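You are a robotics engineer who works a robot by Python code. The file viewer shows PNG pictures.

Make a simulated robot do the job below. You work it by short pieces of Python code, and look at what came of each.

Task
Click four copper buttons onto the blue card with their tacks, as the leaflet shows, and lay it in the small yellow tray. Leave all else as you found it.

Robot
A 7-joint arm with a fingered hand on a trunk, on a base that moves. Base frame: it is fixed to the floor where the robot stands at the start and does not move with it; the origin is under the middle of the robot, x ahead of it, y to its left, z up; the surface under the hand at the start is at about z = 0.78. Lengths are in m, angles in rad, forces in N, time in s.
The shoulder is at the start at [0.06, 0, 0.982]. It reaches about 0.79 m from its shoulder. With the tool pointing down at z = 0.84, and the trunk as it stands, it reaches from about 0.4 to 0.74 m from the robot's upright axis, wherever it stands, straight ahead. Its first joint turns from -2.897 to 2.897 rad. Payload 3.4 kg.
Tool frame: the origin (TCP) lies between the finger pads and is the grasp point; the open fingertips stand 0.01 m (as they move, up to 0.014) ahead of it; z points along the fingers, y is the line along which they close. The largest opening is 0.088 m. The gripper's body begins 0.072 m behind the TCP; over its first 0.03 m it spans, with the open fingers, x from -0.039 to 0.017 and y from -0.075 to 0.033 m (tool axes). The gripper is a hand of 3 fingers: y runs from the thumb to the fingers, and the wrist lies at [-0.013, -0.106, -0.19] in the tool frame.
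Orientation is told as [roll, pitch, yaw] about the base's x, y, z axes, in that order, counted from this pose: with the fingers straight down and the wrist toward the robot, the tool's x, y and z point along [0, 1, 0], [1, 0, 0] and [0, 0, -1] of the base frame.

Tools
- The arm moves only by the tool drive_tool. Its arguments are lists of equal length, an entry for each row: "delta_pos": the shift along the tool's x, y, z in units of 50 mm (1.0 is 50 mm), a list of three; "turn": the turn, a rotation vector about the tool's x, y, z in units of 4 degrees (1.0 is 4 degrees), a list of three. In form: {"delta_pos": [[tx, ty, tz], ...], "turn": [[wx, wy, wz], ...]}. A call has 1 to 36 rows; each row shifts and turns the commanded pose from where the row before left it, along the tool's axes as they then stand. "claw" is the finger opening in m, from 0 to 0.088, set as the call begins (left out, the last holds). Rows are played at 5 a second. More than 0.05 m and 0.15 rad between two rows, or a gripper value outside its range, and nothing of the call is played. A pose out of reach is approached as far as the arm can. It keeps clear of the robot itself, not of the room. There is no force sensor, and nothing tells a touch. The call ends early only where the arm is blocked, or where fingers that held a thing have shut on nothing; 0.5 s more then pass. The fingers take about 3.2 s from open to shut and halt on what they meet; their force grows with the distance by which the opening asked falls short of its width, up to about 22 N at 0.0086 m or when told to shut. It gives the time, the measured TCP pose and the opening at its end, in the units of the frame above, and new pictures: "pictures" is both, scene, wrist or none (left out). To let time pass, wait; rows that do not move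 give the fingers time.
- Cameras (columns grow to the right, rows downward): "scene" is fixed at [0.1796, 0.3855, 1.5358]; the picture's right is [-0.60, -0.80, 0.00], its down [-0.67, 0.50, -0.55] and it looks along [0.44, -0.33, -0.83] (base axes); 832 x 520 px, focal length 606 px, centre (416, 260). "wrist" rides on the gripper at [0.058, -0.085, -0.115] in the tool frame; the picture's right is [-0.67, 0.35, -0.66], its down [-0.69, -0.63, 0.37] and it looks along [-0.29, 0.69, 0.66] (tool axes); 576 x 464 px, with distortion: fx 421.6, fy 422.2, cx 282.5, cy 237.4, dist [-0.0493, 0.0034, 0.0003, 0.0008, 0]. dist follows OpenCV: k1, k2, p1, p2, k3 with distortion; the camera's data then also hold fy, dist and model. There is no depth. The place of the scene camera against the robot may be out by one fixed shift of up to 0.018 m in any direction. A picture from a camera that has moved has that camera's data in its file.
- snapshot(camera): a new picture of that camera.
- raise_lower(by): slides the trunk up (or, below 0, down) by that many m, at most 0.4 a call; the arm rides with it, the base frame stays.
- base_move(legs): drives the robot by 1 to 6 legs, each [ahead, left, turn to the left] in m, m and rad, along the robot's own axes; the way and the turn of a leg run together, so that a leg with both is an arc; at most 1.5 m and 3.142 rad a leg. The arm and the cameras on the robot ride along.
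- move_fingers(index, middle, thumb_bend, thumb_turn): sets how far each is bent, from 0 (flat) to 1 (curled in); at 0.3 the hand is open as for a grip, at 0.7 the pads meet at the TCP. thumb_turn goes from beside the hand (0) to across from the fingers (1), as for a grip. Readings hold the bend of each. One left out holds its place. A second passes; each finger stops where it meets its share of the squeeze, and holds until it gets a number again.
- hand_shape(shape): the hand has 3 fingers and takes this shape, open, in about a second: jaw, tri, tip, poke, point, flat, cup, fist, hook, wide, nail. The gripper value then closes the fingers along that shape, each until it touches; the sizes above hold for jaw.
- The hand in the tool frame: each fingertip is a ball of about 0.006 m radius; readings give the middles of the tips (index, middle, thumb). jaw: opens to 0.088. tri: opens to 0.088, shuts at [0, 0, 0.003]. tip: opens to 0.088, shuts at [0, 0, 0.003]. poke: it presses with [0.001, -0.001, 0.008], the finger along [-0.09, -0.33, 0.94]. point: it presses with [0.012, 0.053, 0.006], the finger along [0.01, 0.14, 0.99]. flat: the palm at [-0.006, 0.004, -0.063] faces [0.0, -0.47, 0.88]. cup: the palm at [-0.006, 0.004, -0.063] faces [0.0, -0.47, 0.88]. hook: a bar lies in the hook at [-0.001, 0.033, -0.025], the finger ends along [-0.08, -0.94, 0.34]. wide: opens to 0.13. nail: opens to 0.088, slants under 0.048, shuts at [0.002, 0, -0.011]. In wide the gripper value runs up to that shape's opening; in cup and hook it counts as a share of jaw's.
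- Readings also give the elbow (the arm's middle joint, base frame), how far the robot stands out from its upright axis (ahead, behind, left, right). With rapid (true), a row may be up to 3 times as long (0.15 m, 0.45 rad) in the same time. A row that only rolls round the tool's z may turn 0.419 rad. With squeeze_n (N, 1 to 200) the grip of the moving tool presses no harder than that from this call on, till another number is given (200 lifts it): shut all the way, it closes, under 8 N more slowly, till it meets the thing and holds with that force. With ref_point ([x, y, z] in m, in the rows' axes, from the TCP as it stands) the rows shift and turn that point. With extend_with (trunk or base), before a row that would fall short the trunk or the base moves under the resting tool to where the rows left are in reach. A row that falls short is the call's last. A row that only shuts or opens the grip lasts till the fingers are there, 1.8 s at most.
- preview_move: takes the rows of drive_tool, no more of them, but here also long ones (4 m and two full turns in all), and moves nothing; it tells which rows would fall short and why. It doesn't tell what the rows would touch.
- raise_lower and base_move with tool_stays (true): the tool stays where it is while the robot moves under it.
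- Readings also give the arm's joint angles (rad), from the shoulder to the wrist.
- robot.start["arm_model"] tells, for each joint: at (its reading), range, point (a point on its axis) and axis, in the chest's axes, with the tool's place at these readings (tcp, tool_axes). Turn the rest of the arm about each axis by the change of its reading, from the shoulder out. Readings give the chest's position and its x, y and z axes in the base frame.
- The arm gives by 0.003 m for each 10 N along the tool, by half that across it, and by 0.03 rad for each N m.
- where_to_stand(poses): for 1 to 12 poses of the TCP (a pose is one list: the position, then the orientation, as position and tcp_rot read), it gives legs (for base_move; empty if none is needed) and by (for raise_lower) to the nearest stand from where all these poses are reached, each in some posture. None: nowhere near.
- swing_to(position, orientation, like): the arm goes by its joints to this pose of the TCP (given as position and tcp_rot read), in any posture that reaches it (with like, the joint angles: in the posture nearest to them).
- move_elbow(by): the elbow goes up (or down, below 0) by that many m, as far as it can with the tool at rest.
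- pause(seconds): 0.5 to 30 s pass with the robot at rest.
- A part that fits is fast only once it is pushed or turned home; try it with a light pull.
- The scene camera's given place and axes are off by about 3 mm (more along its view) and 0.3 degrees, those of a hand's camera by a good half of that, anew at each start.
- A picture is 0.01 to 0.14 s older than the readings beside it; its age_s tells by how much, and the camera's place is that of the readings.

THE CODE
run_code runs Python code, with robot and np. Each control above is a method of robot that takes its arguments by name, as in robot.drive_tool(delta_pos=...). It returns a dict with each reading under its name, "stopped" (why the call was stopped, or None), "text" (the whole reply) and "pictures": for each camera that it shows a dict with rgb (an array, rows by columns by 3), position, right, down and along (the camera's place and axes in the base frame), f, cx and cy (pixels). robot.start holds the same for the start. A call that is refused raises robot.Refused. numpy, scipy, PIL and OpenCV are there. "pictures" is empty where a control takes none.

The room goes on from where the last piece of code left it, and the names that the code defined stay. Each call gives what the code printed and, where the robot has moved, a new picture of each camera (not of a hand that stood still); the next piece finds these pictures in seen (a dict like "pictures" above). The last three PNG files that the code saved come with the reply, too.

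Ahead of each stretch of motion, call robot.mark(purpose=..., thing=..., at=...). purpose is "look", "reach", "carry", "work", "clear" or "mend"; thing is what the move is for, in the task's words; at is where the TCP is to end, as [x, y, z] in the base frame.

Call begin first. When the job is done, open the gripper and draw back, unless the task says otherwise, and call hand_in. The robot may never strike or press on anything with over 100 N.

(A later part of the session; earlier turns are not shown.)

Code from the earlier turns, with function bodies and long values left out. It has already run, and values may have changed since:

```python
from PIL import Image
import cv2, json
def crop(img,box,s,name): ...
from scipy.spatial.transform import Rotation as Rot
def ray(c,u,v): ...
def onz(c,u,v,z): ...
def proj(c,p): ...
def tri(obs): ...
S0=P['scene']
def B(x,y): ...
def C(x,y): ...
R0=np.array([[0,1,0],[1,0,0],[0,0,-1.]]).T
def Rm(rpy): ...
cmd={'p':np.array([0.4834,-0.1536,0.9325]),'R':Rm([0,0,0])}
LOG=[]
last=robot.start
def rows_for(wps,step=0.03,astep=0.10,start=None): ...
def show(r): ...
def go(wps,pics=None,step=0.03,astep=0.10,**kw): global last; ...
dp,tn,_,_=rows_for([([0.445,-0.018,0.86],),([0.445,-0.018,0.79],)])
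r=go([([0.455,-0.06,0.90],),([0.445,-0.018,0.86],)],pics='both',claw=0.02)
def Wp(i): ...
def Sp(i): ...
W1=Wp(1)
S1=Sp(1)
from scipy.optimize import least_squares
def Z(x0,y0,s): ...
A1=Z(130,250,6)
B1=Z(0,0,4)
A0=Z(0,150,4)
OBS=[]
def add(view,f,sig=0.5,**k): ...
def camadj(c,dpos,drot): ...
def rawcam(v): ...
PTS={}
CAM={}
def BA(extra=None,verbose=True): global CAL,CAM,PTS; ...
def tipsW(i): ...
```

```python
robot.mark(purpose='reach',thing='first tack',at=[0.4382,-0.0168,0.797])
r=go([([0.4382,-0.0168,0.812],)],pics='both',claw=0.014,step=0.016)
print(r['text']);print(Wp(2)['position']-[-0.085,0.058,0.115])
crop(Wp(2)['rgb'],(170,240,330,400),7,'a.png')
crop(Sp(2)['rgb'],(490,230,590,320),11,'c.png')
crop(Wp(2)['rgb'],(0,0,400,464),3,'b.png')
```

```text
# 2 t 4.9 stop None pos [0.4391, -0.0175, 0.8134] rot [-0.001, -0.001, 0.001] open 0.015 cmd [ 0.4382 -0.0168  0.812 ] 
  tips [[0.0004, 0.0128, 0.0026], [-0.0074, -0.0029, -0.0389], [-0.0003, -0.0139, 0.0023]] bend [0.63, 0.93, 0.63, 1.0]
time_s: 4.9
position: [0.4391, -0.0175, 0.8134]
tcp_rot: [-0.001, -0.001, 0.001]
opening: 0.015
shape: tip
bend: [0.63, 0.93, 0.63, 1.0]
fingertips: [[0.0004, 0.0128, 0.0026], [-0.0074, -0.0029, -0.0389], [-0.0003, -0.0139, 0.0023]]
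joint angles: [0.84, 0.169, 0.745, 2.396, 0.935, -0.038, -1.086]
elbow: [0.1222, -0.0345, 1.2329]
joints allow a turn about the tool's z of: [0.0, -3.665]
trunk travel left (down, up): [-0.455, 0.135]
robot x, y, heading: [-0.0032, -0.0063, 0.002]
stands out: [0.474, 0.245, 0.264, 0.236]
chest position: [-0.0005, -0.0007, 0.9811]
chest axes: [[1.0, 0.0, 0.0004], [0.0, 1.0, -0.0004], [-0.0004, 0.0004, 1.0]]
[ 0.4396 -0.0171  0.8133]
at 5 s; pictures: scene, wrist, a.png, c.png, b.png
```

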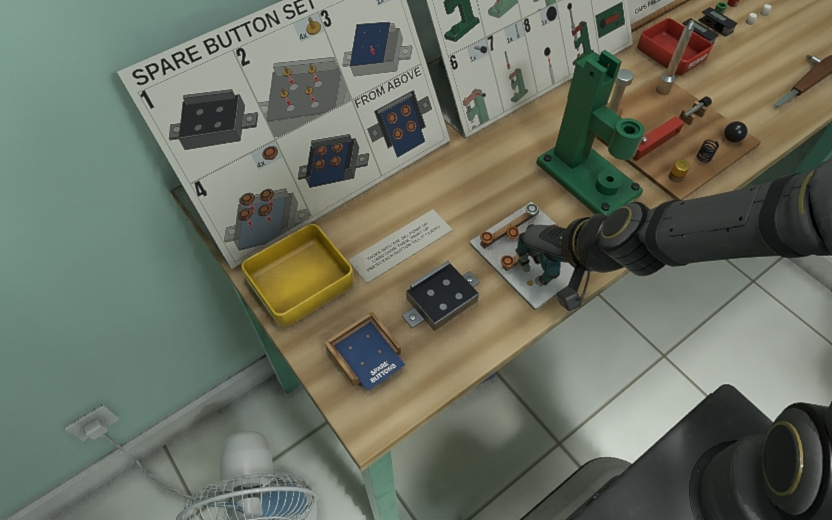

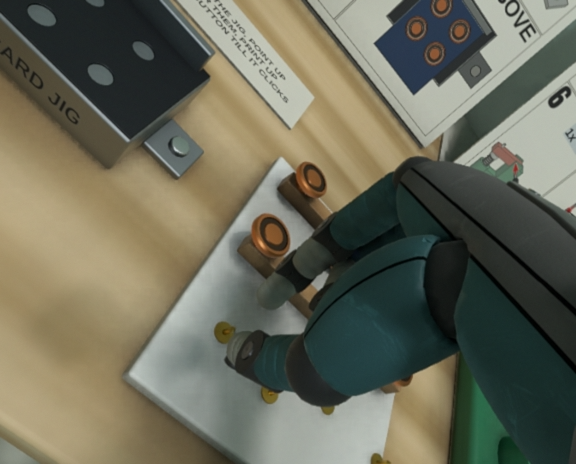

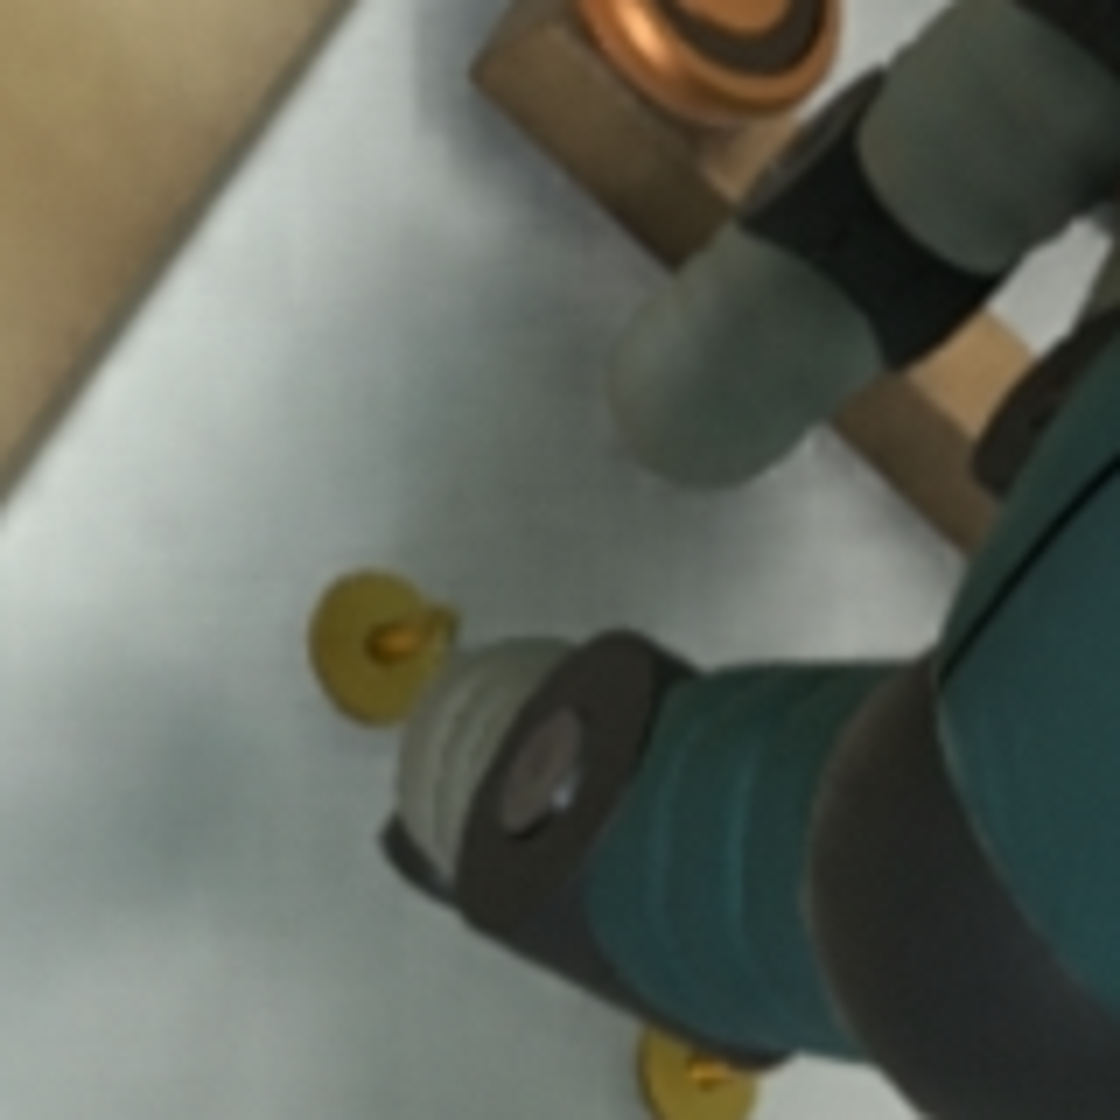

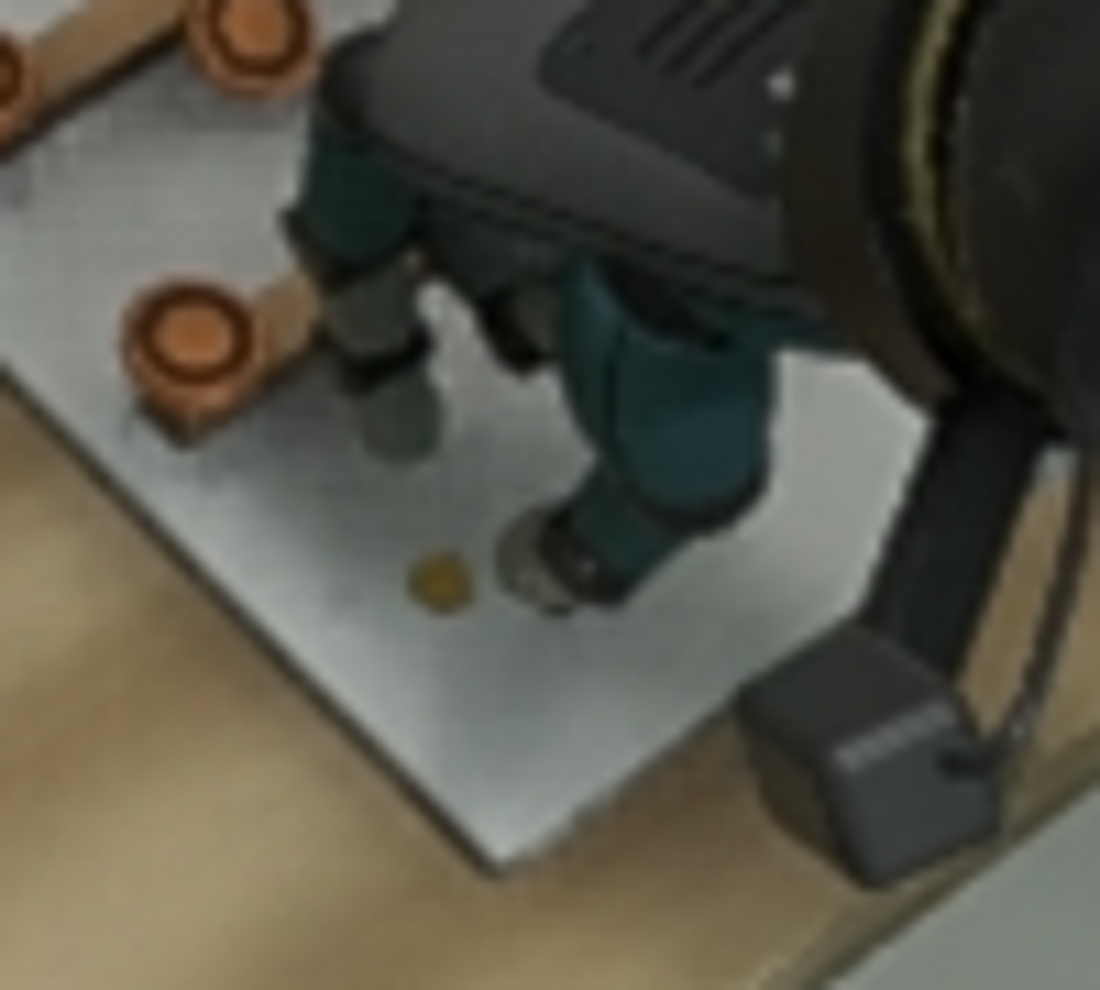

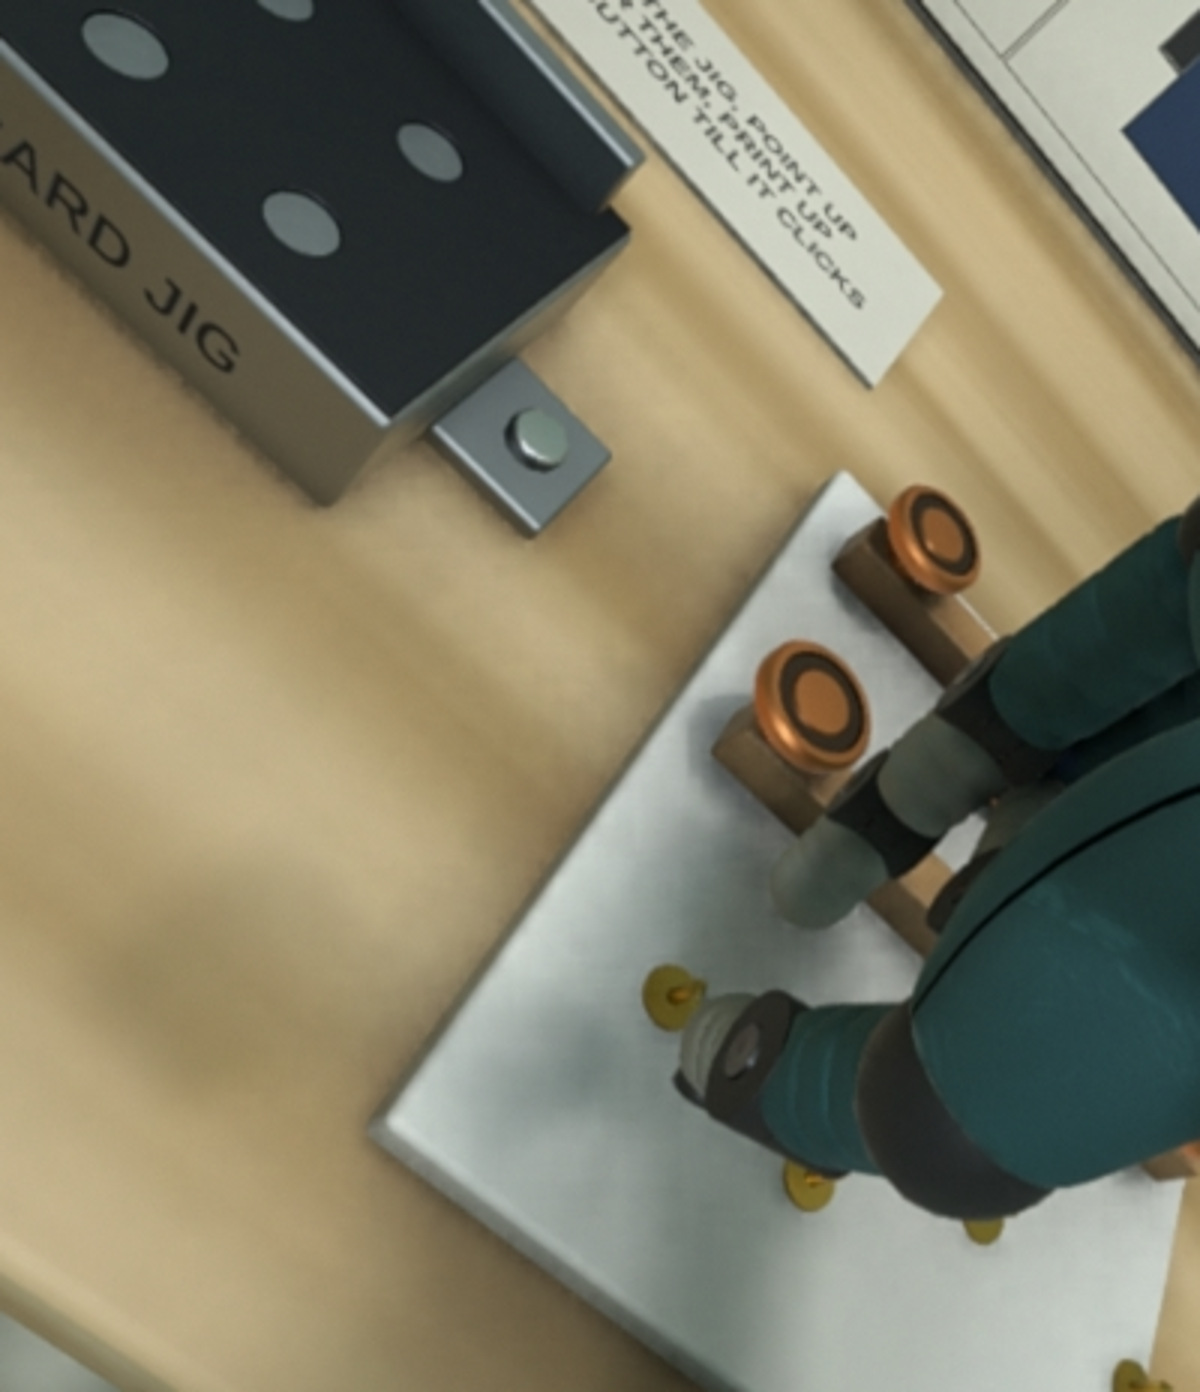

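```python
A2=Z(170,240,7);B2=Z(0,0,3);C2=Z(490,230,11)
add(2,A2,t1=(378,647))
add(2,B2,j2=(430,152),j3=(301,223),j4=(124,45),l1=(944,293),l2=(873,387),scr=(540,435),c1=(843,469),b1=(944,534),b3=(821,703),t2=(809,1183),t3=(984,1220))
add('S',C,0.35,j4=(799,640))
TIPOBS=[(2,'w',0,*A2(716,378),1.0),(2,'w',2,*A2(524,765),1.0),(2,'s',0,*C2(400,420),0.5),(2,'s',2,*C2(542,555),0.5),
 (1,'w',0,*A1(868,232),1.2),(1,'w',2,*A1(667,634),1.2),(1,'s',0,*B(533,432),0.6),(1,'s',2,*B(662,555),0.6)]
def extra(cams,pts,x):
    r=[]
    for i,k,f,u,v,s in TIPOBS:
        rr=LOG[i]['r'];Rt=Rm(rr['tcp_rot'])
        tcp=cams[i]['position']-Rt@(np.array([0.058,-0.085,-0.115])+x[6:9])
        r+=list((proj(cams[i if k=='w' else 'S'],tcp+Rt@np.array(rr['fingertips'][f]))-[u,v])/s)
    for a,b in (('t1','t2'),('t1','t3'),('t1','t4'),('j1','j2'),('j1','j3'),('j1','j4'),('c1','c4'),('l1','l2'),('b1','b3'),('b1','b4')): r.append((pts[a][2]-pts[b][2])/0.0002)
    return r
BA(extra)
for i in (1,2):
    print(i,CAM[i]['position']-R0@(np.array([0.058,-0.085,-0.115])+CAL[6:9]),LOG[i]['r']['position'],LOG[i]['p'])
print(np.round(extra(CAM,PTS,CAL),1))
```

```text
cal [-0.0085  0.0037  0.0008  0.0015  0.0014 -0.0009  0.0006 -0.0003 -0.0006 -0.0005  0.001   0.0008] 
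sd [0.0033 0.0032 0.0038 0.0036 0.0037 0.0029 0.0007 0.0008 0.001  0.0024 0.0025 0.0025] cost 20.8 158
b1 [ 0.5291 -0.0097  0.8078] [1.0603 0.6964 1.247 ] []
b2 [ 0.5159 -0.0522  0.7977] [0.9637 0.7453 1.4993] []
b3 [ 0.4786 -0.0061  0.8078] [0.888  0.6589 1.2515] []
b4 [ 0.478  -0.1001  0.8078] [0.8306 0.7583 1.2556] []
c1 [0.5469 0.0062 0.7884] [1.2413 0.7288 1.4211] []
c2 [0.4029 0.0057 0.788 ] [0.9439 0.9709 2.5748] []
c4 [ 0.5477 -0.1215  0.7884] [1.0776 0.8911 1.4283] []
j1 [0.5052 0.1136 0.8027] [0.9968 0.8239 1.2759] []
j2 [0.5053 0.0854 0.8027] [0.9862 0.7389 1.2809] []
j3 [0.4773 0.0854 0.8027] [0.9005 0.7255 1.2808] []
j4 [0.4772 0.1135 0.8027] [0.9384 0.8222 1.2824] []
l1 [0.634  0.0095 0.7819] [1.4497 0.8316 1.4077] []
l2 [0.5836 0.0094 0.7818] [1.2473 0.7636 1.4053] [(0, np.float64(1.6))]
s1 [ 0.5282 -0.1002  0.8073] [1.0556 0.8101 1.619 ] []
scr [0.4972 0.0475 0.7869] [1.0742 0.6763 1.4525] []
t1 [ 0.4381 -0.0161  0.7893] [0.8344 0.7027 1.4012] []
t2 [ 0.4308 -0.047   0.7892] [0.8171 0.8092 1.4109] []
t3 [ 0.4447 -0.078   0.7893] [0.8685 0.948  1.4088] []
t4 [ 0.4383 -0.1178  0.7892] [0.8031 0.7957 1.4044] []
0 [ 0.3475  0.3074  0.1447  0.3595 -0.5766  0.2284]
1 [-0.0344 -0.3011  0.2332 -0.1545  0.201  -0.7967]
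2 [-0.2934 -0.0091 -0.4132 -0.0905  0.3074  0.4328]
1 [ 0.4459 -0.0179  0.8609] [0.4454, -0.017, 0.8615] [ 0.445 -0.018  0.86 ]
2 [ 0.4393 -0.0171  0.8129] [0.4391, -0.0175, 0.8134] [ 0.4382 -0.0168  0.812 ]
[-0.3 -0.7  0.7  1.  -1.2  0.1 -0.3  0.3 -1.6 -1.4  1.9  1.  -0.8  1.1  1.3 -0.1  0.1 -0.   0.1 -0.   0.  -0.1 -0.   0.2 -0.   0.2]
at 5 s; pictures: none, as the robot has not moved
```

```python
CO=np.array([0.058,-0.085,-0.115])
def wc(i):
    if i in CAM: return CAM[i]
    Rt=Rm(LOG[i]['r']['tcp_rot']); return camadj(Wp(i),Rt@CAL[6:9],Rt@CAL[9:12])
def tcpc(c,i): return c['position']-Rm(LOG[i]['r']['tcp_rot'])@(CO+CAL[6:9])
def view(i,box,s,name,pts=None,cam=None,scene=False):
    img=(Sp(i) if scene else Wp(i))['rgb']; c=cam or (CAM['S'] if scene else wc(i))
    im=Image.fromarray(np.asarray(img).astype(np.uint8)).crop(box); im=np.array(im.resize((im.width*s,im.height*s),Image.BICUBIC))
    if pts is not None:
        for q in (proj(c,np.array(pts))+.5-box[:2])*s:
            if np.all(np.abs(q)<5000): cv2.drawMarker(im,(int(round(q[0])),int(round(q[1]))),(255,0,0),cv2.MARKER_CROSS,12,1)
    Image.fromarray(im).save(name)
r=go([([0.4375,-0.0159,0.801],None,0.006),([0.4375,-0.0159,0.7968],None,0.0025)],pics='both')
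print(tcpc(wc(3),3))
view(3,(190,250,330,390),8,'a.png',list(PTS.values())+list(tipsW(3)))
view(3,(0,0,400,464),3,'b.png',list(PTS.values()))
```

```text
# 3 t 6.0 stop None pos [0.4385, -0.0147, 0.7994] rot [-0.001, -0.001, 0.001] open 0.015 cmd [ 0.4375 -0.0159  0.7968] 
  tips [[0.0004, 0.0128, 0.0026], [-0.0074, -0.0029, -0.0389], [-0.0003, -0.0139, 0.0023]] bend [0.63, 0.93, 0.63, 1.0]
[ 0.4377 -0.0149  0.7986]
at 6 s; pictures: scene, wrist, a.png, b.png
```

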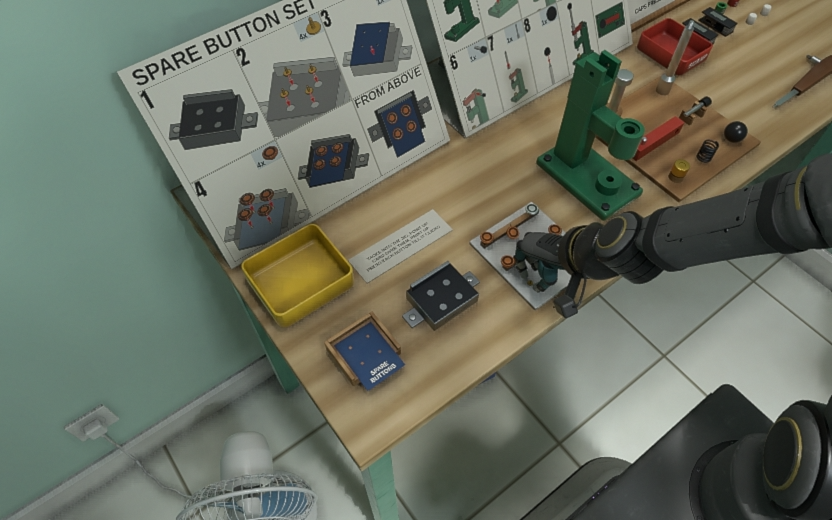

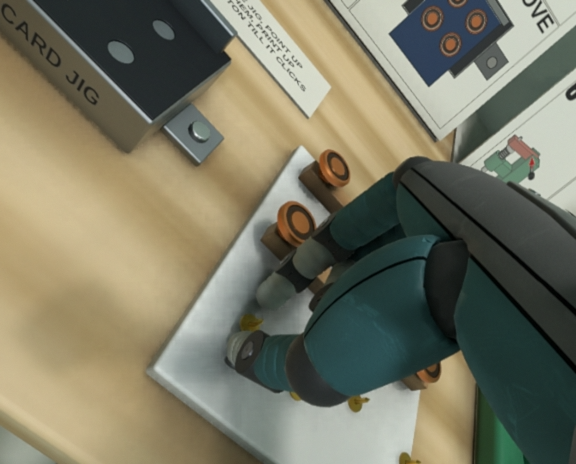

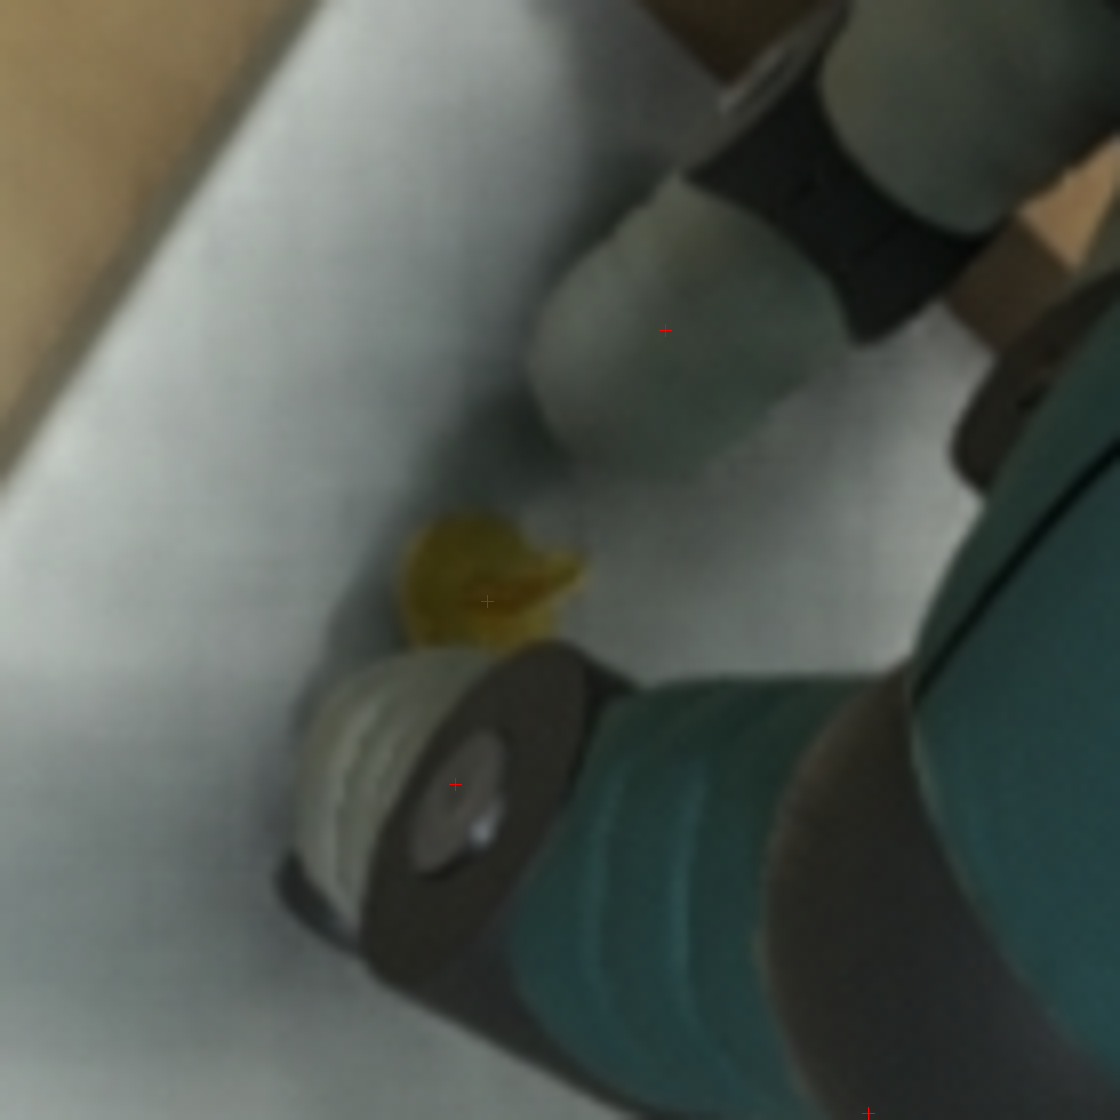

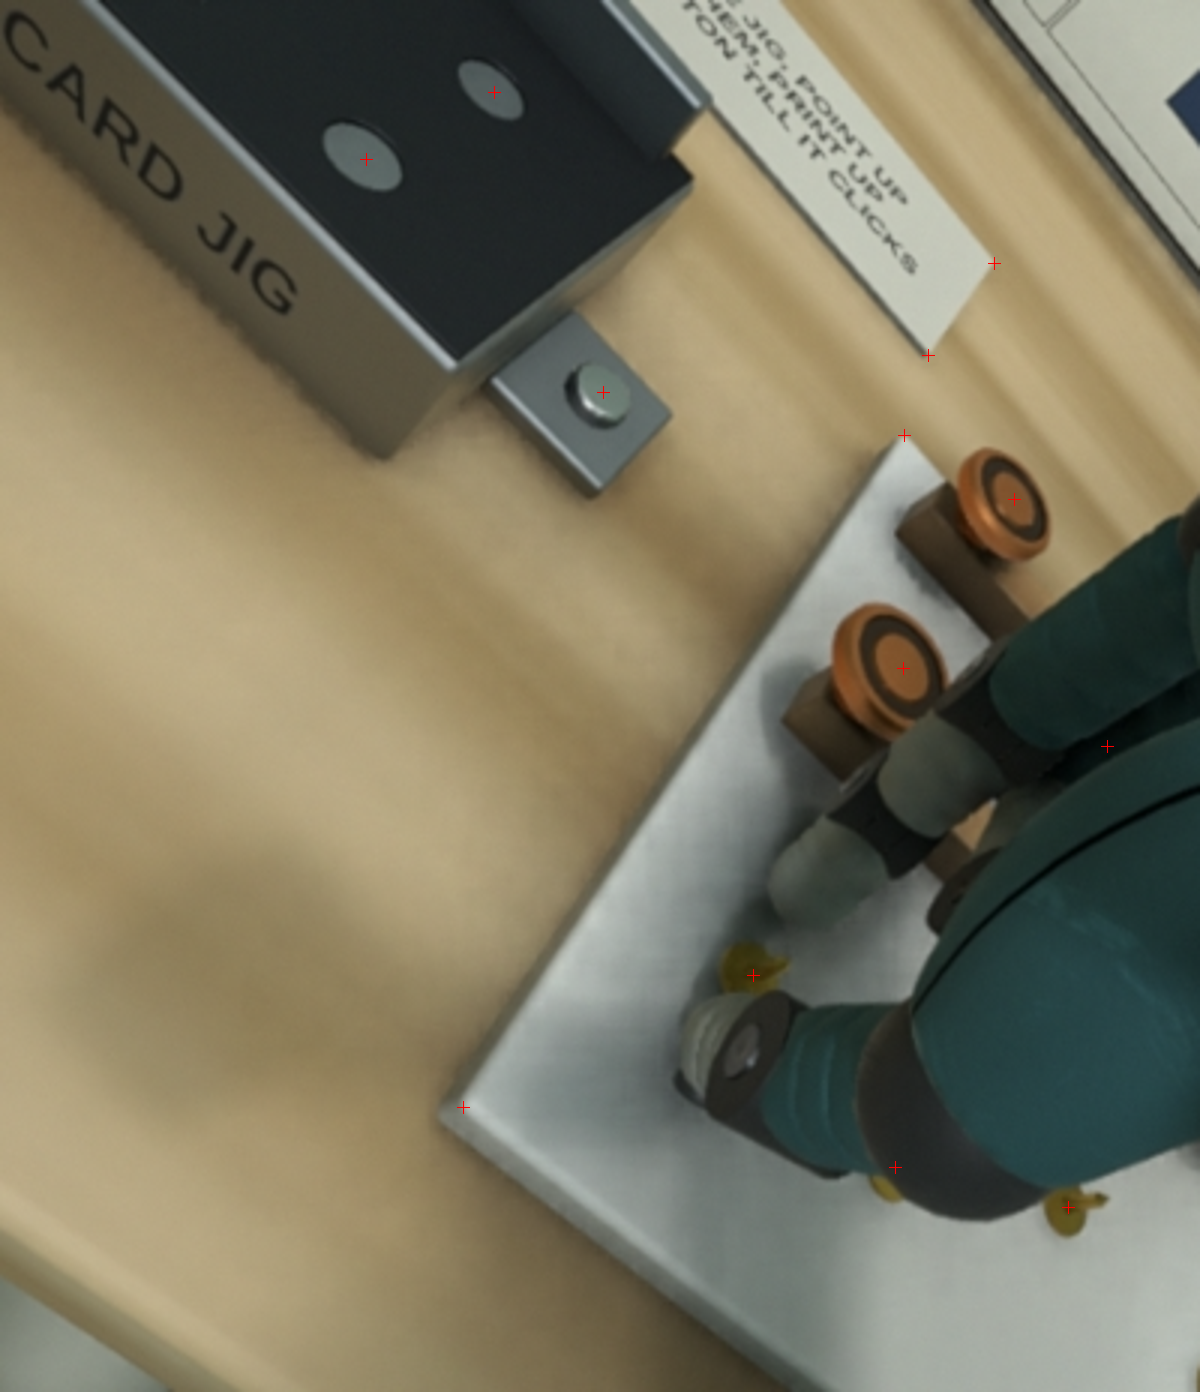

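```python
from scipy.ndimage import map_coordinates, gaussian_filter
def ortho(img,c,Pc,half,res,ax=((1,0,0),(0,1,0)),order=1):
    n=int(round(half/res)); g=np.arange(-n,n+1)*res
    G=np.array(Pc)-g[:,None,None]*np.array(ax[0])-g[None,:,None]*np.array(ax[1])   # up = +x, left = +y
    uv=proj(c,G).astype(np.float32)
    return cv2.remap(np.asarray(img).astype(np.float32),uv[...,0],uv[...,1],cv2.INTER_CUBIC,borderValue=(np.nan,)*3)
REF={}
def setref(n,v,r,Pc=None):
    if Pc is not None:
        PTS[n]=np.array(Pc,float); OBS.append((v,n,*proj(wc(v),PTS[n]),0.3))
    o=[o for o in OBS if o[0]==v and o[1]==n][0]; REF[n]=(v,o[2],o[3],r)
def match(n,i,c=None,srch=0.004,res=0.0002):
    v,u0,v0,r=REF[n]; c=c or wc(i); Pn=PTS[n]
    q=proj(c,Pn)
    if (Pn-c['position'])@c['along']<0.03 or not(0<q[0]<576 and 0<q[1]<464): return None
    T=ortho(Wp(v)['rgb'],wc(v),onz(wc(v),u0,v0,Pn[2]),r,res); I=ortho(Wp(i)['rgb'],c,Pn,r+srch,res)
    if np.isnan(T).any() or np.isnan(I).mean()>0.05: return None
    I=np.nan_to_num(I,nan=100)
    T=cv2.GaussianBlur(T.mean(2),(0,0),1.5);I=cv2.GaussianBlur(I.mean(2),(0,0),1.5)
    m=np.zeros(T.shape,np.float32);cv2.circle(m,(T.shape[0]//2,)*2,T.shape[0]//2,1,-1)
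    M=np.nan_to_num(cv2.matchTemplate(I,T,cv2.TM_CCOEFF_NORMED,mask=m),nan=0,posinf=0); a,b=np.unravel_index(M.argmax(),M.shape)
    if a in(0,M.shape[0]-1) or b in(0,M.shape[1]-1): return None
    sub=lambda l,c_,r_:0.5*(l-r_)/(l-2*c_+r_)
    da=a+sub(*M[a-1:a+2,b])-M.shape[0]//2; db=b+sub(*M[a,b-1:b+2])-M.shape[1]//2
    d=np.array([-da*res,-db*res,0])
    return proj(c,Pn+d),M.max(),d
def auto(i,thr=0.88,names=None,srch=0.004):
    global OBS
    out=[]
    for n in (names or REF):
        if REF[n][0]==i or n not in PTS: continue
        m=match(n,i,srch=srch)
        if m and m[1]>thr:
            OBS=[o for o in OBS if not(o[0]==i and o[1]==n)]; OBS.append((i,n,*m[0],0.3)); out.append((n,round(float(m[1]),2),np.round(m[2][:2]*1000,1).tolist()))
    print(i,out)
for n in('j1','j2','j3'): setref(n,1,0.0075)
setref('j4',2,0.007)
for n in('b1','b3'): setref(n,1,0.0068)
for n in('b4','s1'): setref(n,0,0.0068)
setref('scr',1,0.0045)
setref('x1',1,0.016,[0.610,0.04,0.7818]);setref('x2',1,0.016,[0.606,0.075,0.7818]);setref('l1',1,0.008);setref('l2',1,0.008)
for i in (0,1,2,3): auto(i)
add(3,Z(0,0,3),t3=(1066,1211)); add(3,Z(190,250,8),t1=(480,600))
BA(extra)
for i in (1,2,3): print(i,tcpc(CAM[i],i),LOG[i]['r']['position'],LOG[i]['p'])
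print(LOG[3]['r']['text'])
```

```text
0 [('l1', 0.97, [-0.6, 0.3])]
1 []
2 [('j2', 0.99, [-0.1, -0.0]), ('j3', 1.0, [0.0, -0.1]), ('b1', 0.97, [-0.1, 0.4]), ('b3', 0.98, [0.1, 0.0]), ('scr', 0.96, [0.0, -0.2]), ('x1', 0.99, [-0.1, 0.1]), ('x2', 0.99, [-0.1, -0.0]), ('l1', 1.0, [-0.2, 0.2]), ('l2', 0.98, [-0.6, 0.2])]
3 [('j2', 0.99, [-0.2, 0.5]), ('j3', 1.0, [-0.2, 0.4]), ('b1', 0.98, [-0.0, 0.4]), ('b3', 0.99, [-0.1, 0.2]), ('scr', 0.95, [-0.2, 0.2]), ('x1', 0.99, [0.6, 0.3]), ('l1', 1.0, [0.6, 0.2]), ('l2', 0.97, [-0.3, 0.3])]
cal [-0.0074  0.004   0.0001  0.0006  0.0029 -0.0009  0.0006 -0.0003 -0.0008  0.0003  0.0015  0.0006] 
sd [0.0032 0.003  0.0036 0.0034 0.0038 0.0028 0.0007 0.0007 0.001  0.0023 0.0023 0.0025] cost 25.2 192
b1 [ 0.5285 -0.0092  0.8081] [0.9814 0.6526 1.1438] []
b2 [ 0.5156 -0.052   0.7978] [0.9337 0.7072 1.4253] []
b3 [ 0.4782 -0.0059  0.8081] [0.8361 0.6194 1.1457] []
b4 [ 0.4778 -0.0999  0.8081] [0.8094 0.72   1.1564] []
c1 [0.5464 0.0064 0.7887] [1.1788 0.7063 1.3447] []
c2 [0.4026 0.0059 0.7884] [0.9287 0.9505 2.5005] []
c4 [ 0.5473 -0.1213  0.7887] [1.0348 0.8434 1.3524] []
j1 [0.5048 0.1137 0.803 ] [0.9391 0.7657 1.1743] []
j2 [0.5048 0.0856 0.803 ] [0.9259 0.6889 1.1773] []
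j3 [0.4769 0.0855 0.803 ] [0.8574 0.6759 1.1767] []
j4 [0.4768 0.1136 0.803 ] [0.8955 0.7627 1.1834] []
l1 [0.6331 0.0098 0.7823] [1.1967 0.7841 1.2651] []
l2 [0.5827 0.0098 0.7821] [1.1026 0.7186 1.2675] [(0, np.float64(2.5))]
s1 [ 0.5281 -0.1001  0.8074] [1.0246 0.769  1.5632] []
scr [0.4968 0.0475 0.7871] [0.9948 0.6324 1.2763] []
t1 [ 0.4379 -0.016   0.7892] [0.7991 0.6595 1.2604] []
t2 [ 0.4305 -0.0469  0.7892] [0.7834 0.7505 1.2726] []
t3 [ 0.4444 -0.078   0.7892] [0.8268 0.8732 1.2657] [(1, np.float64(1.1))]
t4 [ 0.4381 -0.1176  0.7892] [0.7909 0.747  1.2678] []
x1 [0.6084 0.0402 0.7827] [1.8044 0.743  1.5145] []
x2 [0.605  0.0751 0.7823] [2.1441 0.8064 1.7554] []
0 [ 0.3054  0.3258  0.1804  0.4578 -0.6749  0.1058]
1 [-0.1011 -0.2307  0.2036 -0.1789  0.3953 -0.6294]
2 [-0.6181  0.146  -0.2687 -0.035  -0.0559  0.1879]
3 [ 0.3388 -0.238  -0.12   -0.0678  0.3513  0.2442]
1 [ 0.446  -0.0176  0.8609] [0.4454, -0.017, 0.8615] [ 0.445 -0.018  0.86 ]
2 [ 0.4392 -0.017   0.8132] [0.4391, -0.0175, 0.8134] [ 0.4382 -0.0168  0.812 ]
3 [ 0.438  -0.0152  0.7985] [0.4385, -0.0147, 0.7994] [ 0.4375 -0.0159  0.7968]
time_s: 6.0
position: [0.4385, -0.0147, 0.7994]
tcp_rot: [-0.001, -0.001, 0.001]
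opening: 0.015
shape: tip
bend: [0.63, 0.93, 0.63, 1.0]
fingertips: [[0.0004, 0.0128, 0.0026], [-0.0074, -0.0029, -0.0389], [-0.0003, -0.0139, 0.0023]]
joint angles: [0.929, 0.257, 0.845, 2.405, 0.852, -0.124, -1.044]
elbow: [0.1332, -0.0539, 1.2264]
joints allow a turn about the tool's z of: [6.109, -3.665]
trunk travel left (down, up): [-0.455, 0.135]
robot x, y, heading: [-0.0032, -0.0063, 0.002]
stands out: [0.473, 0.245, 0.264, 0.236]
chest position: [-0.0006, -0.0007, 0.9812]
chest axes: [[1.0, 0.0, 0.0005], [0.0, 1.0, -0.0004], [-0.0005, 0.0004, 1.0]]
at 6 s; pictures: none, as the robot has not moved
```

```python
OBS=[o for o in OBS if not(o[0]==0 and o[1]=='l2')]
r=go([(cmd['p']+[0.0002,-0.0007,-0.0009],)])
r=go([(cmd['p'],)],claw=0.0,squeeze_n=5,pics='wrist')
i=len(LOG)-1
print(tcpc(wc(i),i))
view(i,(190,250,330,390),8,'a.png',[PTS['t1']]+list(tipsW(i)))
```

```text
# 4 t 6.5 stop None pos [0.4368, -0.0173, 0.7987] rot [0.001, -0.001, 0.001] open 0.015 cmd [ 0.4377 -0.0166  0.7959] 
  tips [[0.0004, 0.0128, 0.0026], [-0.0074, -0.0029, -0.0389], [-0.0003, -0.0139, 0.0023]] bend [0.63, 0.93, 0.63, 1.0]
# 5 t 8.1 stop None pos [0.437, -0.0175, 0.7982] rot [0.001, -0.001, 0.001] open 0.0 cmd [ 0.4377 -0.0166  0.7959] 
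  tips [[0.0031, 0.0034, 0.0037], [-0.0069, -0.0029, -0.0441], [0.0001, -0.0061, 0.0019]] bend [0.7, 0.96, 0.71, 1.0]
[ 0.4394 -0.0161  0.7984]
at 8 s; pictures: scene, wrist, a.png
```

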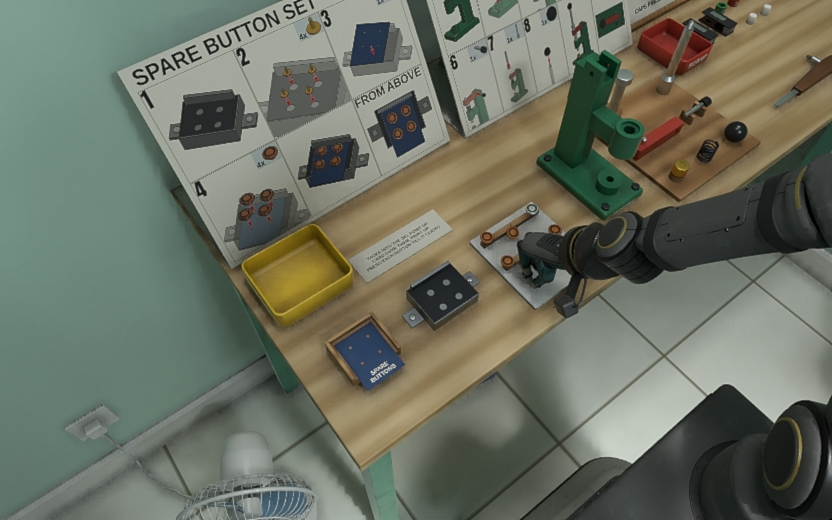

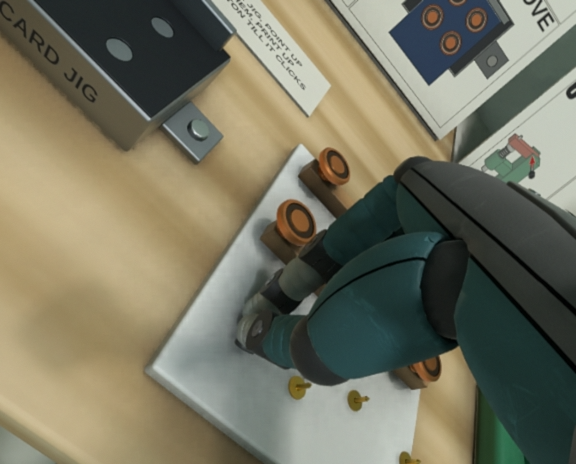

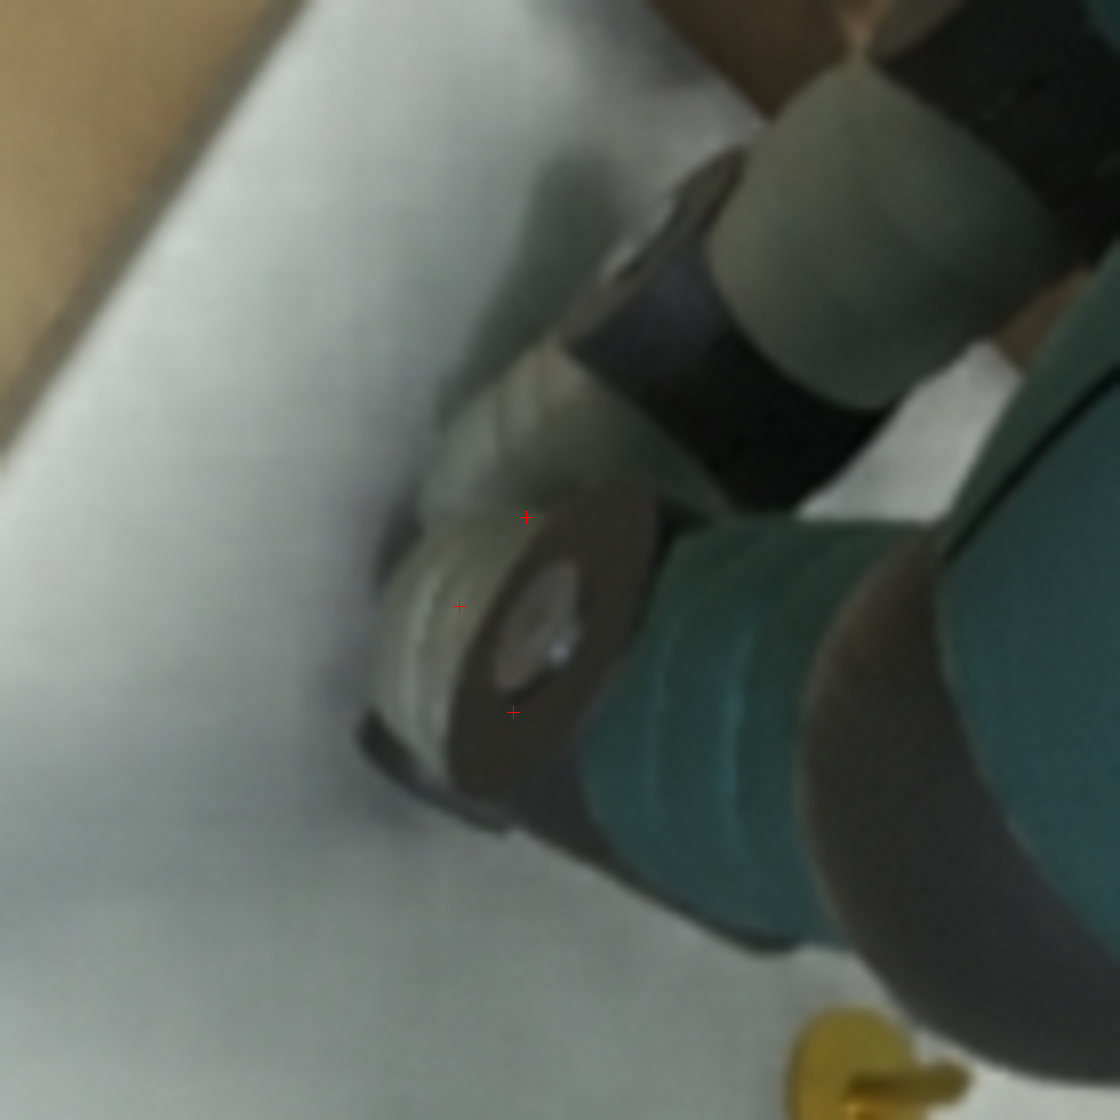

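```python
robot.mark(purpose='carry',thing='first tack',at=[0.505,0.1137,0.813])
r=go([(cmd['p']+[0,0,0.008],None,0.004),(cmd['p']+[0,0,0.032],None,0.008)],pics='both')
i=len(LOG)-1
print(tcpc(wc(i),i))
view(i,(170,250,330,400),7,'a.png',[PTS['t1']]+list(tipsW(i)))
view(i,(490,230,590,320),11,'c.png',scene=True)
```

```text
# 6 t 9.8 stop None pos [0.4379, -0.0175, 0.8281] rot [0.001, -0.001, 0.001] open 0.0 cmd [ 0.4377 -0.0166  0.8279] 
  tips [[0.0012, 0.0013, 0.003], [-0.0072, -0.0035, -0.0451], [0.0007, -0.007, 0.0015]] bend [0.7, 0.97, 0.7, 1.0]
[ 0.4387 -0.0159  0.8295]
at 10 s; pictures: scene, wrist, a.png, c.png
```

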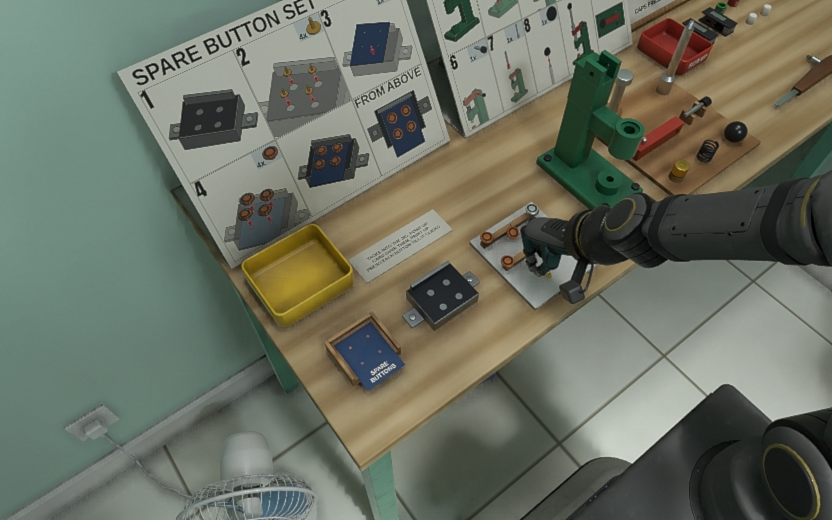

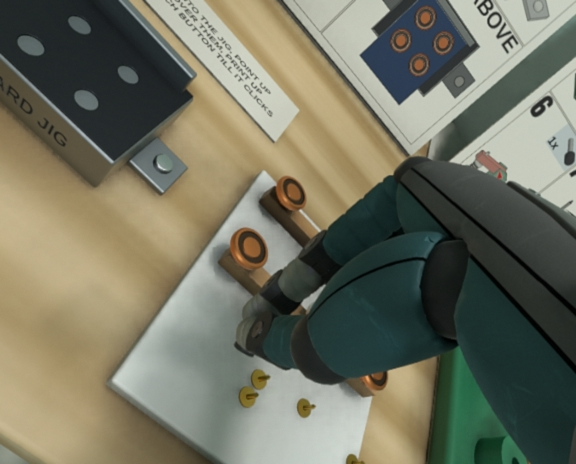

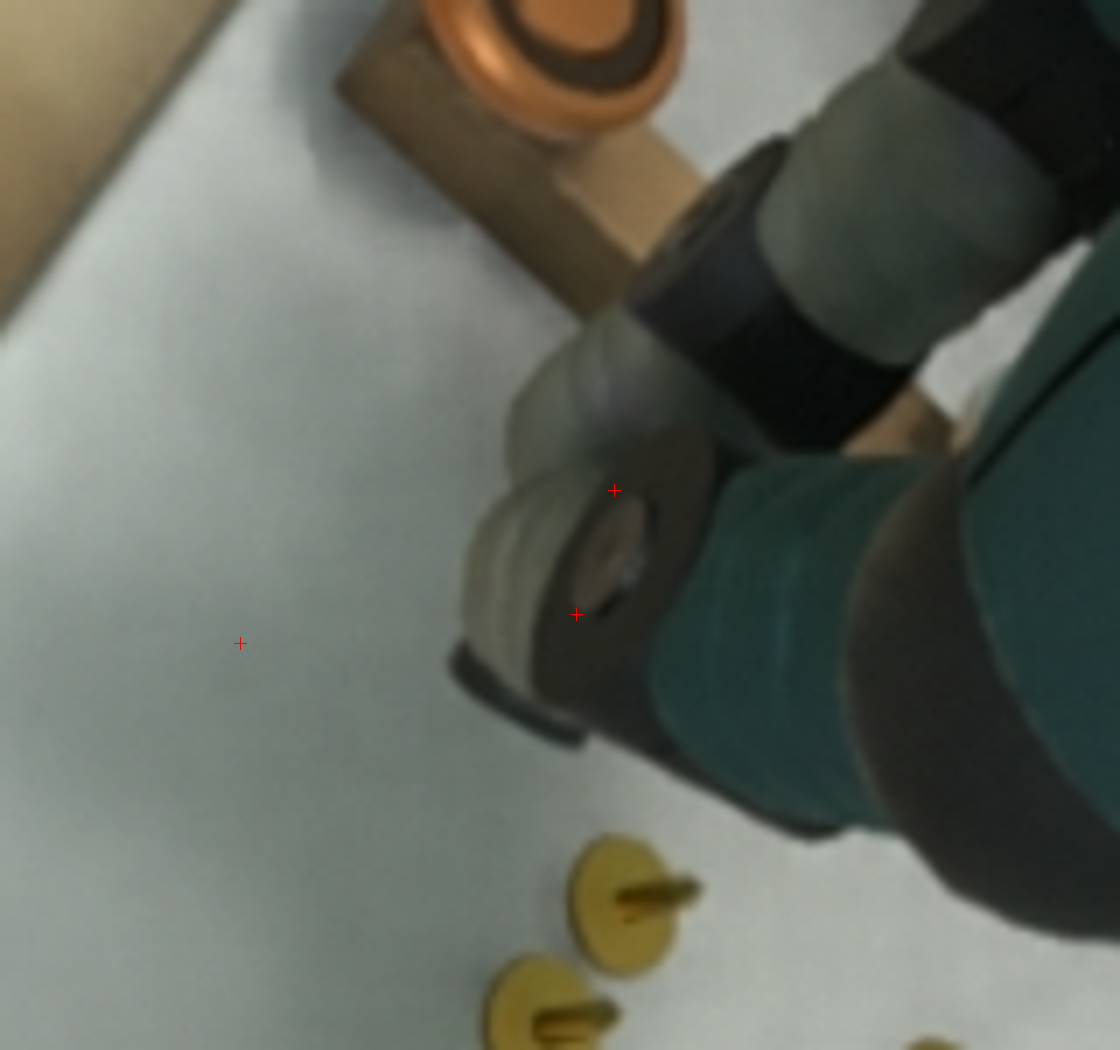

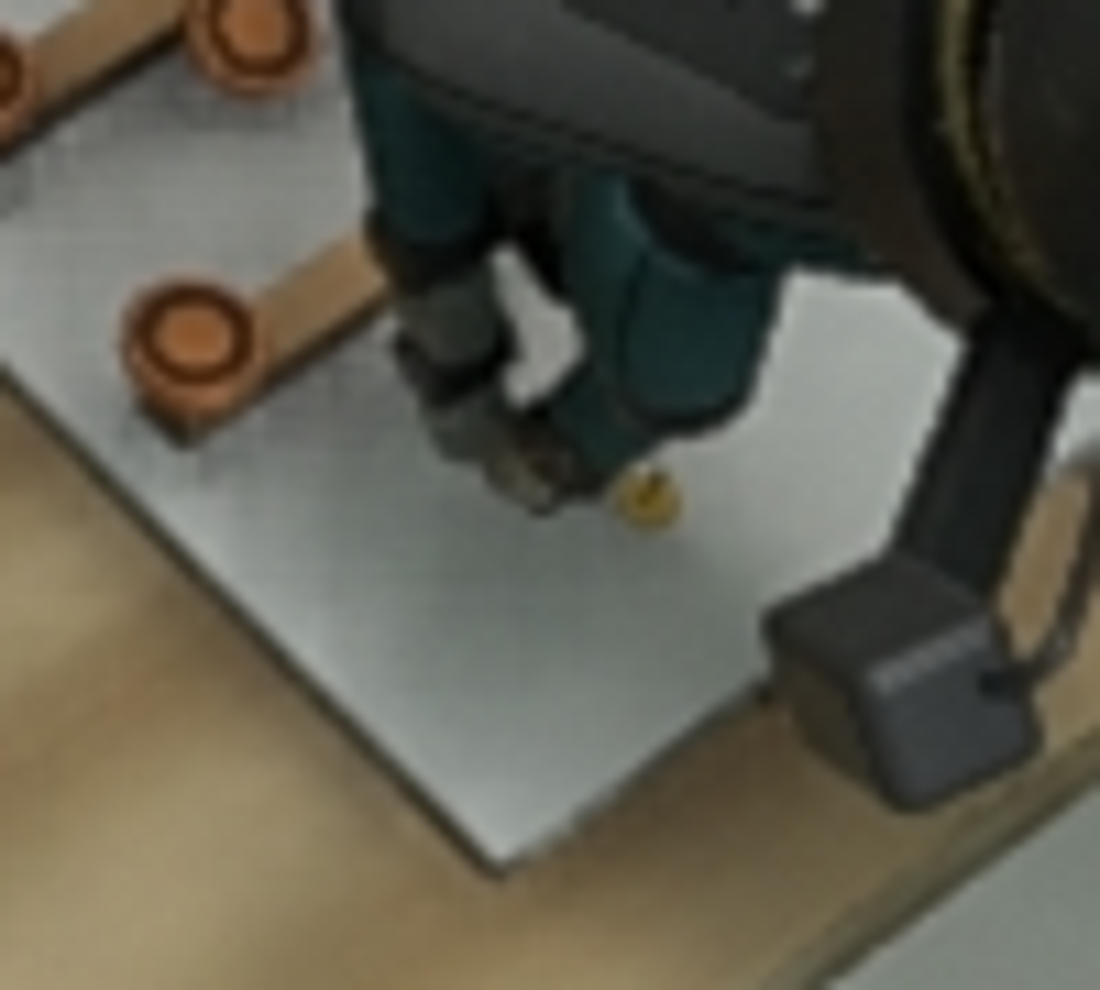

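```python
auto(5);auto(6)
A6=Z(170,250,7)
add(6,lambda x,y:(x,y),t3=(304.3,407.7))
BA(extra,verbose=False)
for i in (1,2,3,5,6): print(i,tcpc(CAM[i],i),LOG[i]['r']['position'],LOG[i]['p'],(tcpc(CAM[i],i)-LOG[i]['p'])*1000)
print('t1 new',onz(CAM[6],*A6(624,905),PTS['t1'][2]),PTS['t2'],PTS['t1'])
def toolcam():
    i=2;Rt=Rm(LOG[i]['r']['tcp_rot']);c=camadj(Wp(i),0*CO,Rt@CAL[9:12]);d=dict(c)
    d['position']=CO+CAL[6:9]
    for k in('right','down','along'): d[k]=Rt.T@c[k]
    return d
TC=toolcam()
A3=Z(190,250,8)
for n,p in dict(th_open=(440,790),th_shut=(517,660),ix_open=(655,352),ix_shut=(545,490)).items(): print(n,onz(TC,*A3(*p),0.003)*1000)
def enh(i,box,s,name,g=0.6,scene=False):
    img=(Sp(i) if scene else Wp(i))['rgb'].astype(float)[box[1]:box[3],box[0]:box[2]]
    img=255*np.clip(img/np.percentile(img,99),0,1)**g
    Image.fromarray(img.astype(np.uint8)).resize((img.shape[1]*s,img.shape[0]*s),Image.BICUBIC).save(name)
enh(6,(215,230,365,420),6,'a.png')
enh(0,(555,80,660,195),9,'b.png',scene=True)
enh(0,(160,160,420,464),4,'c.png')
```

```text
5 [('j2', 0.99, [1.3, 0.0]), ('j3', 1.0, [1.3, -0.0]), ('b1', 0.98, [1.3, -0.2]), ('b3', 0.99, [1.3, -0.3]), ('scr', 0.95, [1.2, -0.0]), ('x1', 0.99, [1.2, -0.1]), ('l1', 1.0, [1.3, -0.1]), ('l2', 0.97, [1.1, -0.1])]
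6 [('j1', 1.0, [0.4, 0.9]), ('j2', 1.0, [0.5, 0.9]), ('j3', 1.0, [0.3, 0.9]), ('b1', 0.99, [0.7, 0.5]), ('b3', 0.99, [0.3, 0.5]), ('scr', 0.97, [0.3, 0.9]), ('x1', 0.99, [0.6, 0.8]), ('x2', 0.98, [0.6, 0.9]), ('l1', 1.0, [0.8, 0.7]), ('l2', 0.99, [0.5, 0.8])]
cal [-0.0078  0.0039 -0.0008  0.0003  0.0017 -0.0008  0.0006 -0.0005 -0.0007 -0.0011  0.0016  0.0011] 
sd [0.0031 0.0029 0.0035 0.0034 0.0037 0.0028 0.0007 0.0007 0.001  0.0023 0.0023 0.0025] cost 28.8 240
1 [ 0.4461 -0.0176  0.861 ] [0.4454, -0.017, 0.8615] [ 0.445 -0.018  0.86 ] [1.0797 0.4317 1.0099]
2 [ 0.4393 -0.0169  0.8133] [0.4391, -0.0175, 0.8134] [ 0.4382 -0.0168  0.812 ] [ 1.1428 -0.1051  1.312 ]
3 [ 0.4382 -0.0151  0.7987] [0.4385, -0.0147, 0.7994] [ 0.4375 -0.0159  0.7968] [0.715  0.8096 1.8813]
5 [ 0.4387 -0.0159  0.7983] [0.437, -0.0175, 0.7982] [ 0.4377 -0.0166  0.7959] [0.9622 0.719  2.3937]
6 [ 0.4388 -0.0164  0.8293] [0.4379, -0.0175, 0.8281] [ 0.4377 -0.0166  0.8279] [1.1041 0.1549 1.3653]
t1 new [ 0.4411 -0.0484  0.7894] [ 0.4307 -0.0468  0.7894] [ 0.4381 -0.0159  0.7894]
th_open [ -0.2187 -13.1928   3.    ]
th_shut [-0.7287 -5.5994  3.    ]
ix_open [ 0.0649 12.8259  3.    ]
ix_shut [1.911 2.339 3.   ]
at 10 s; pictures: a.png, b.png, c.png
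```

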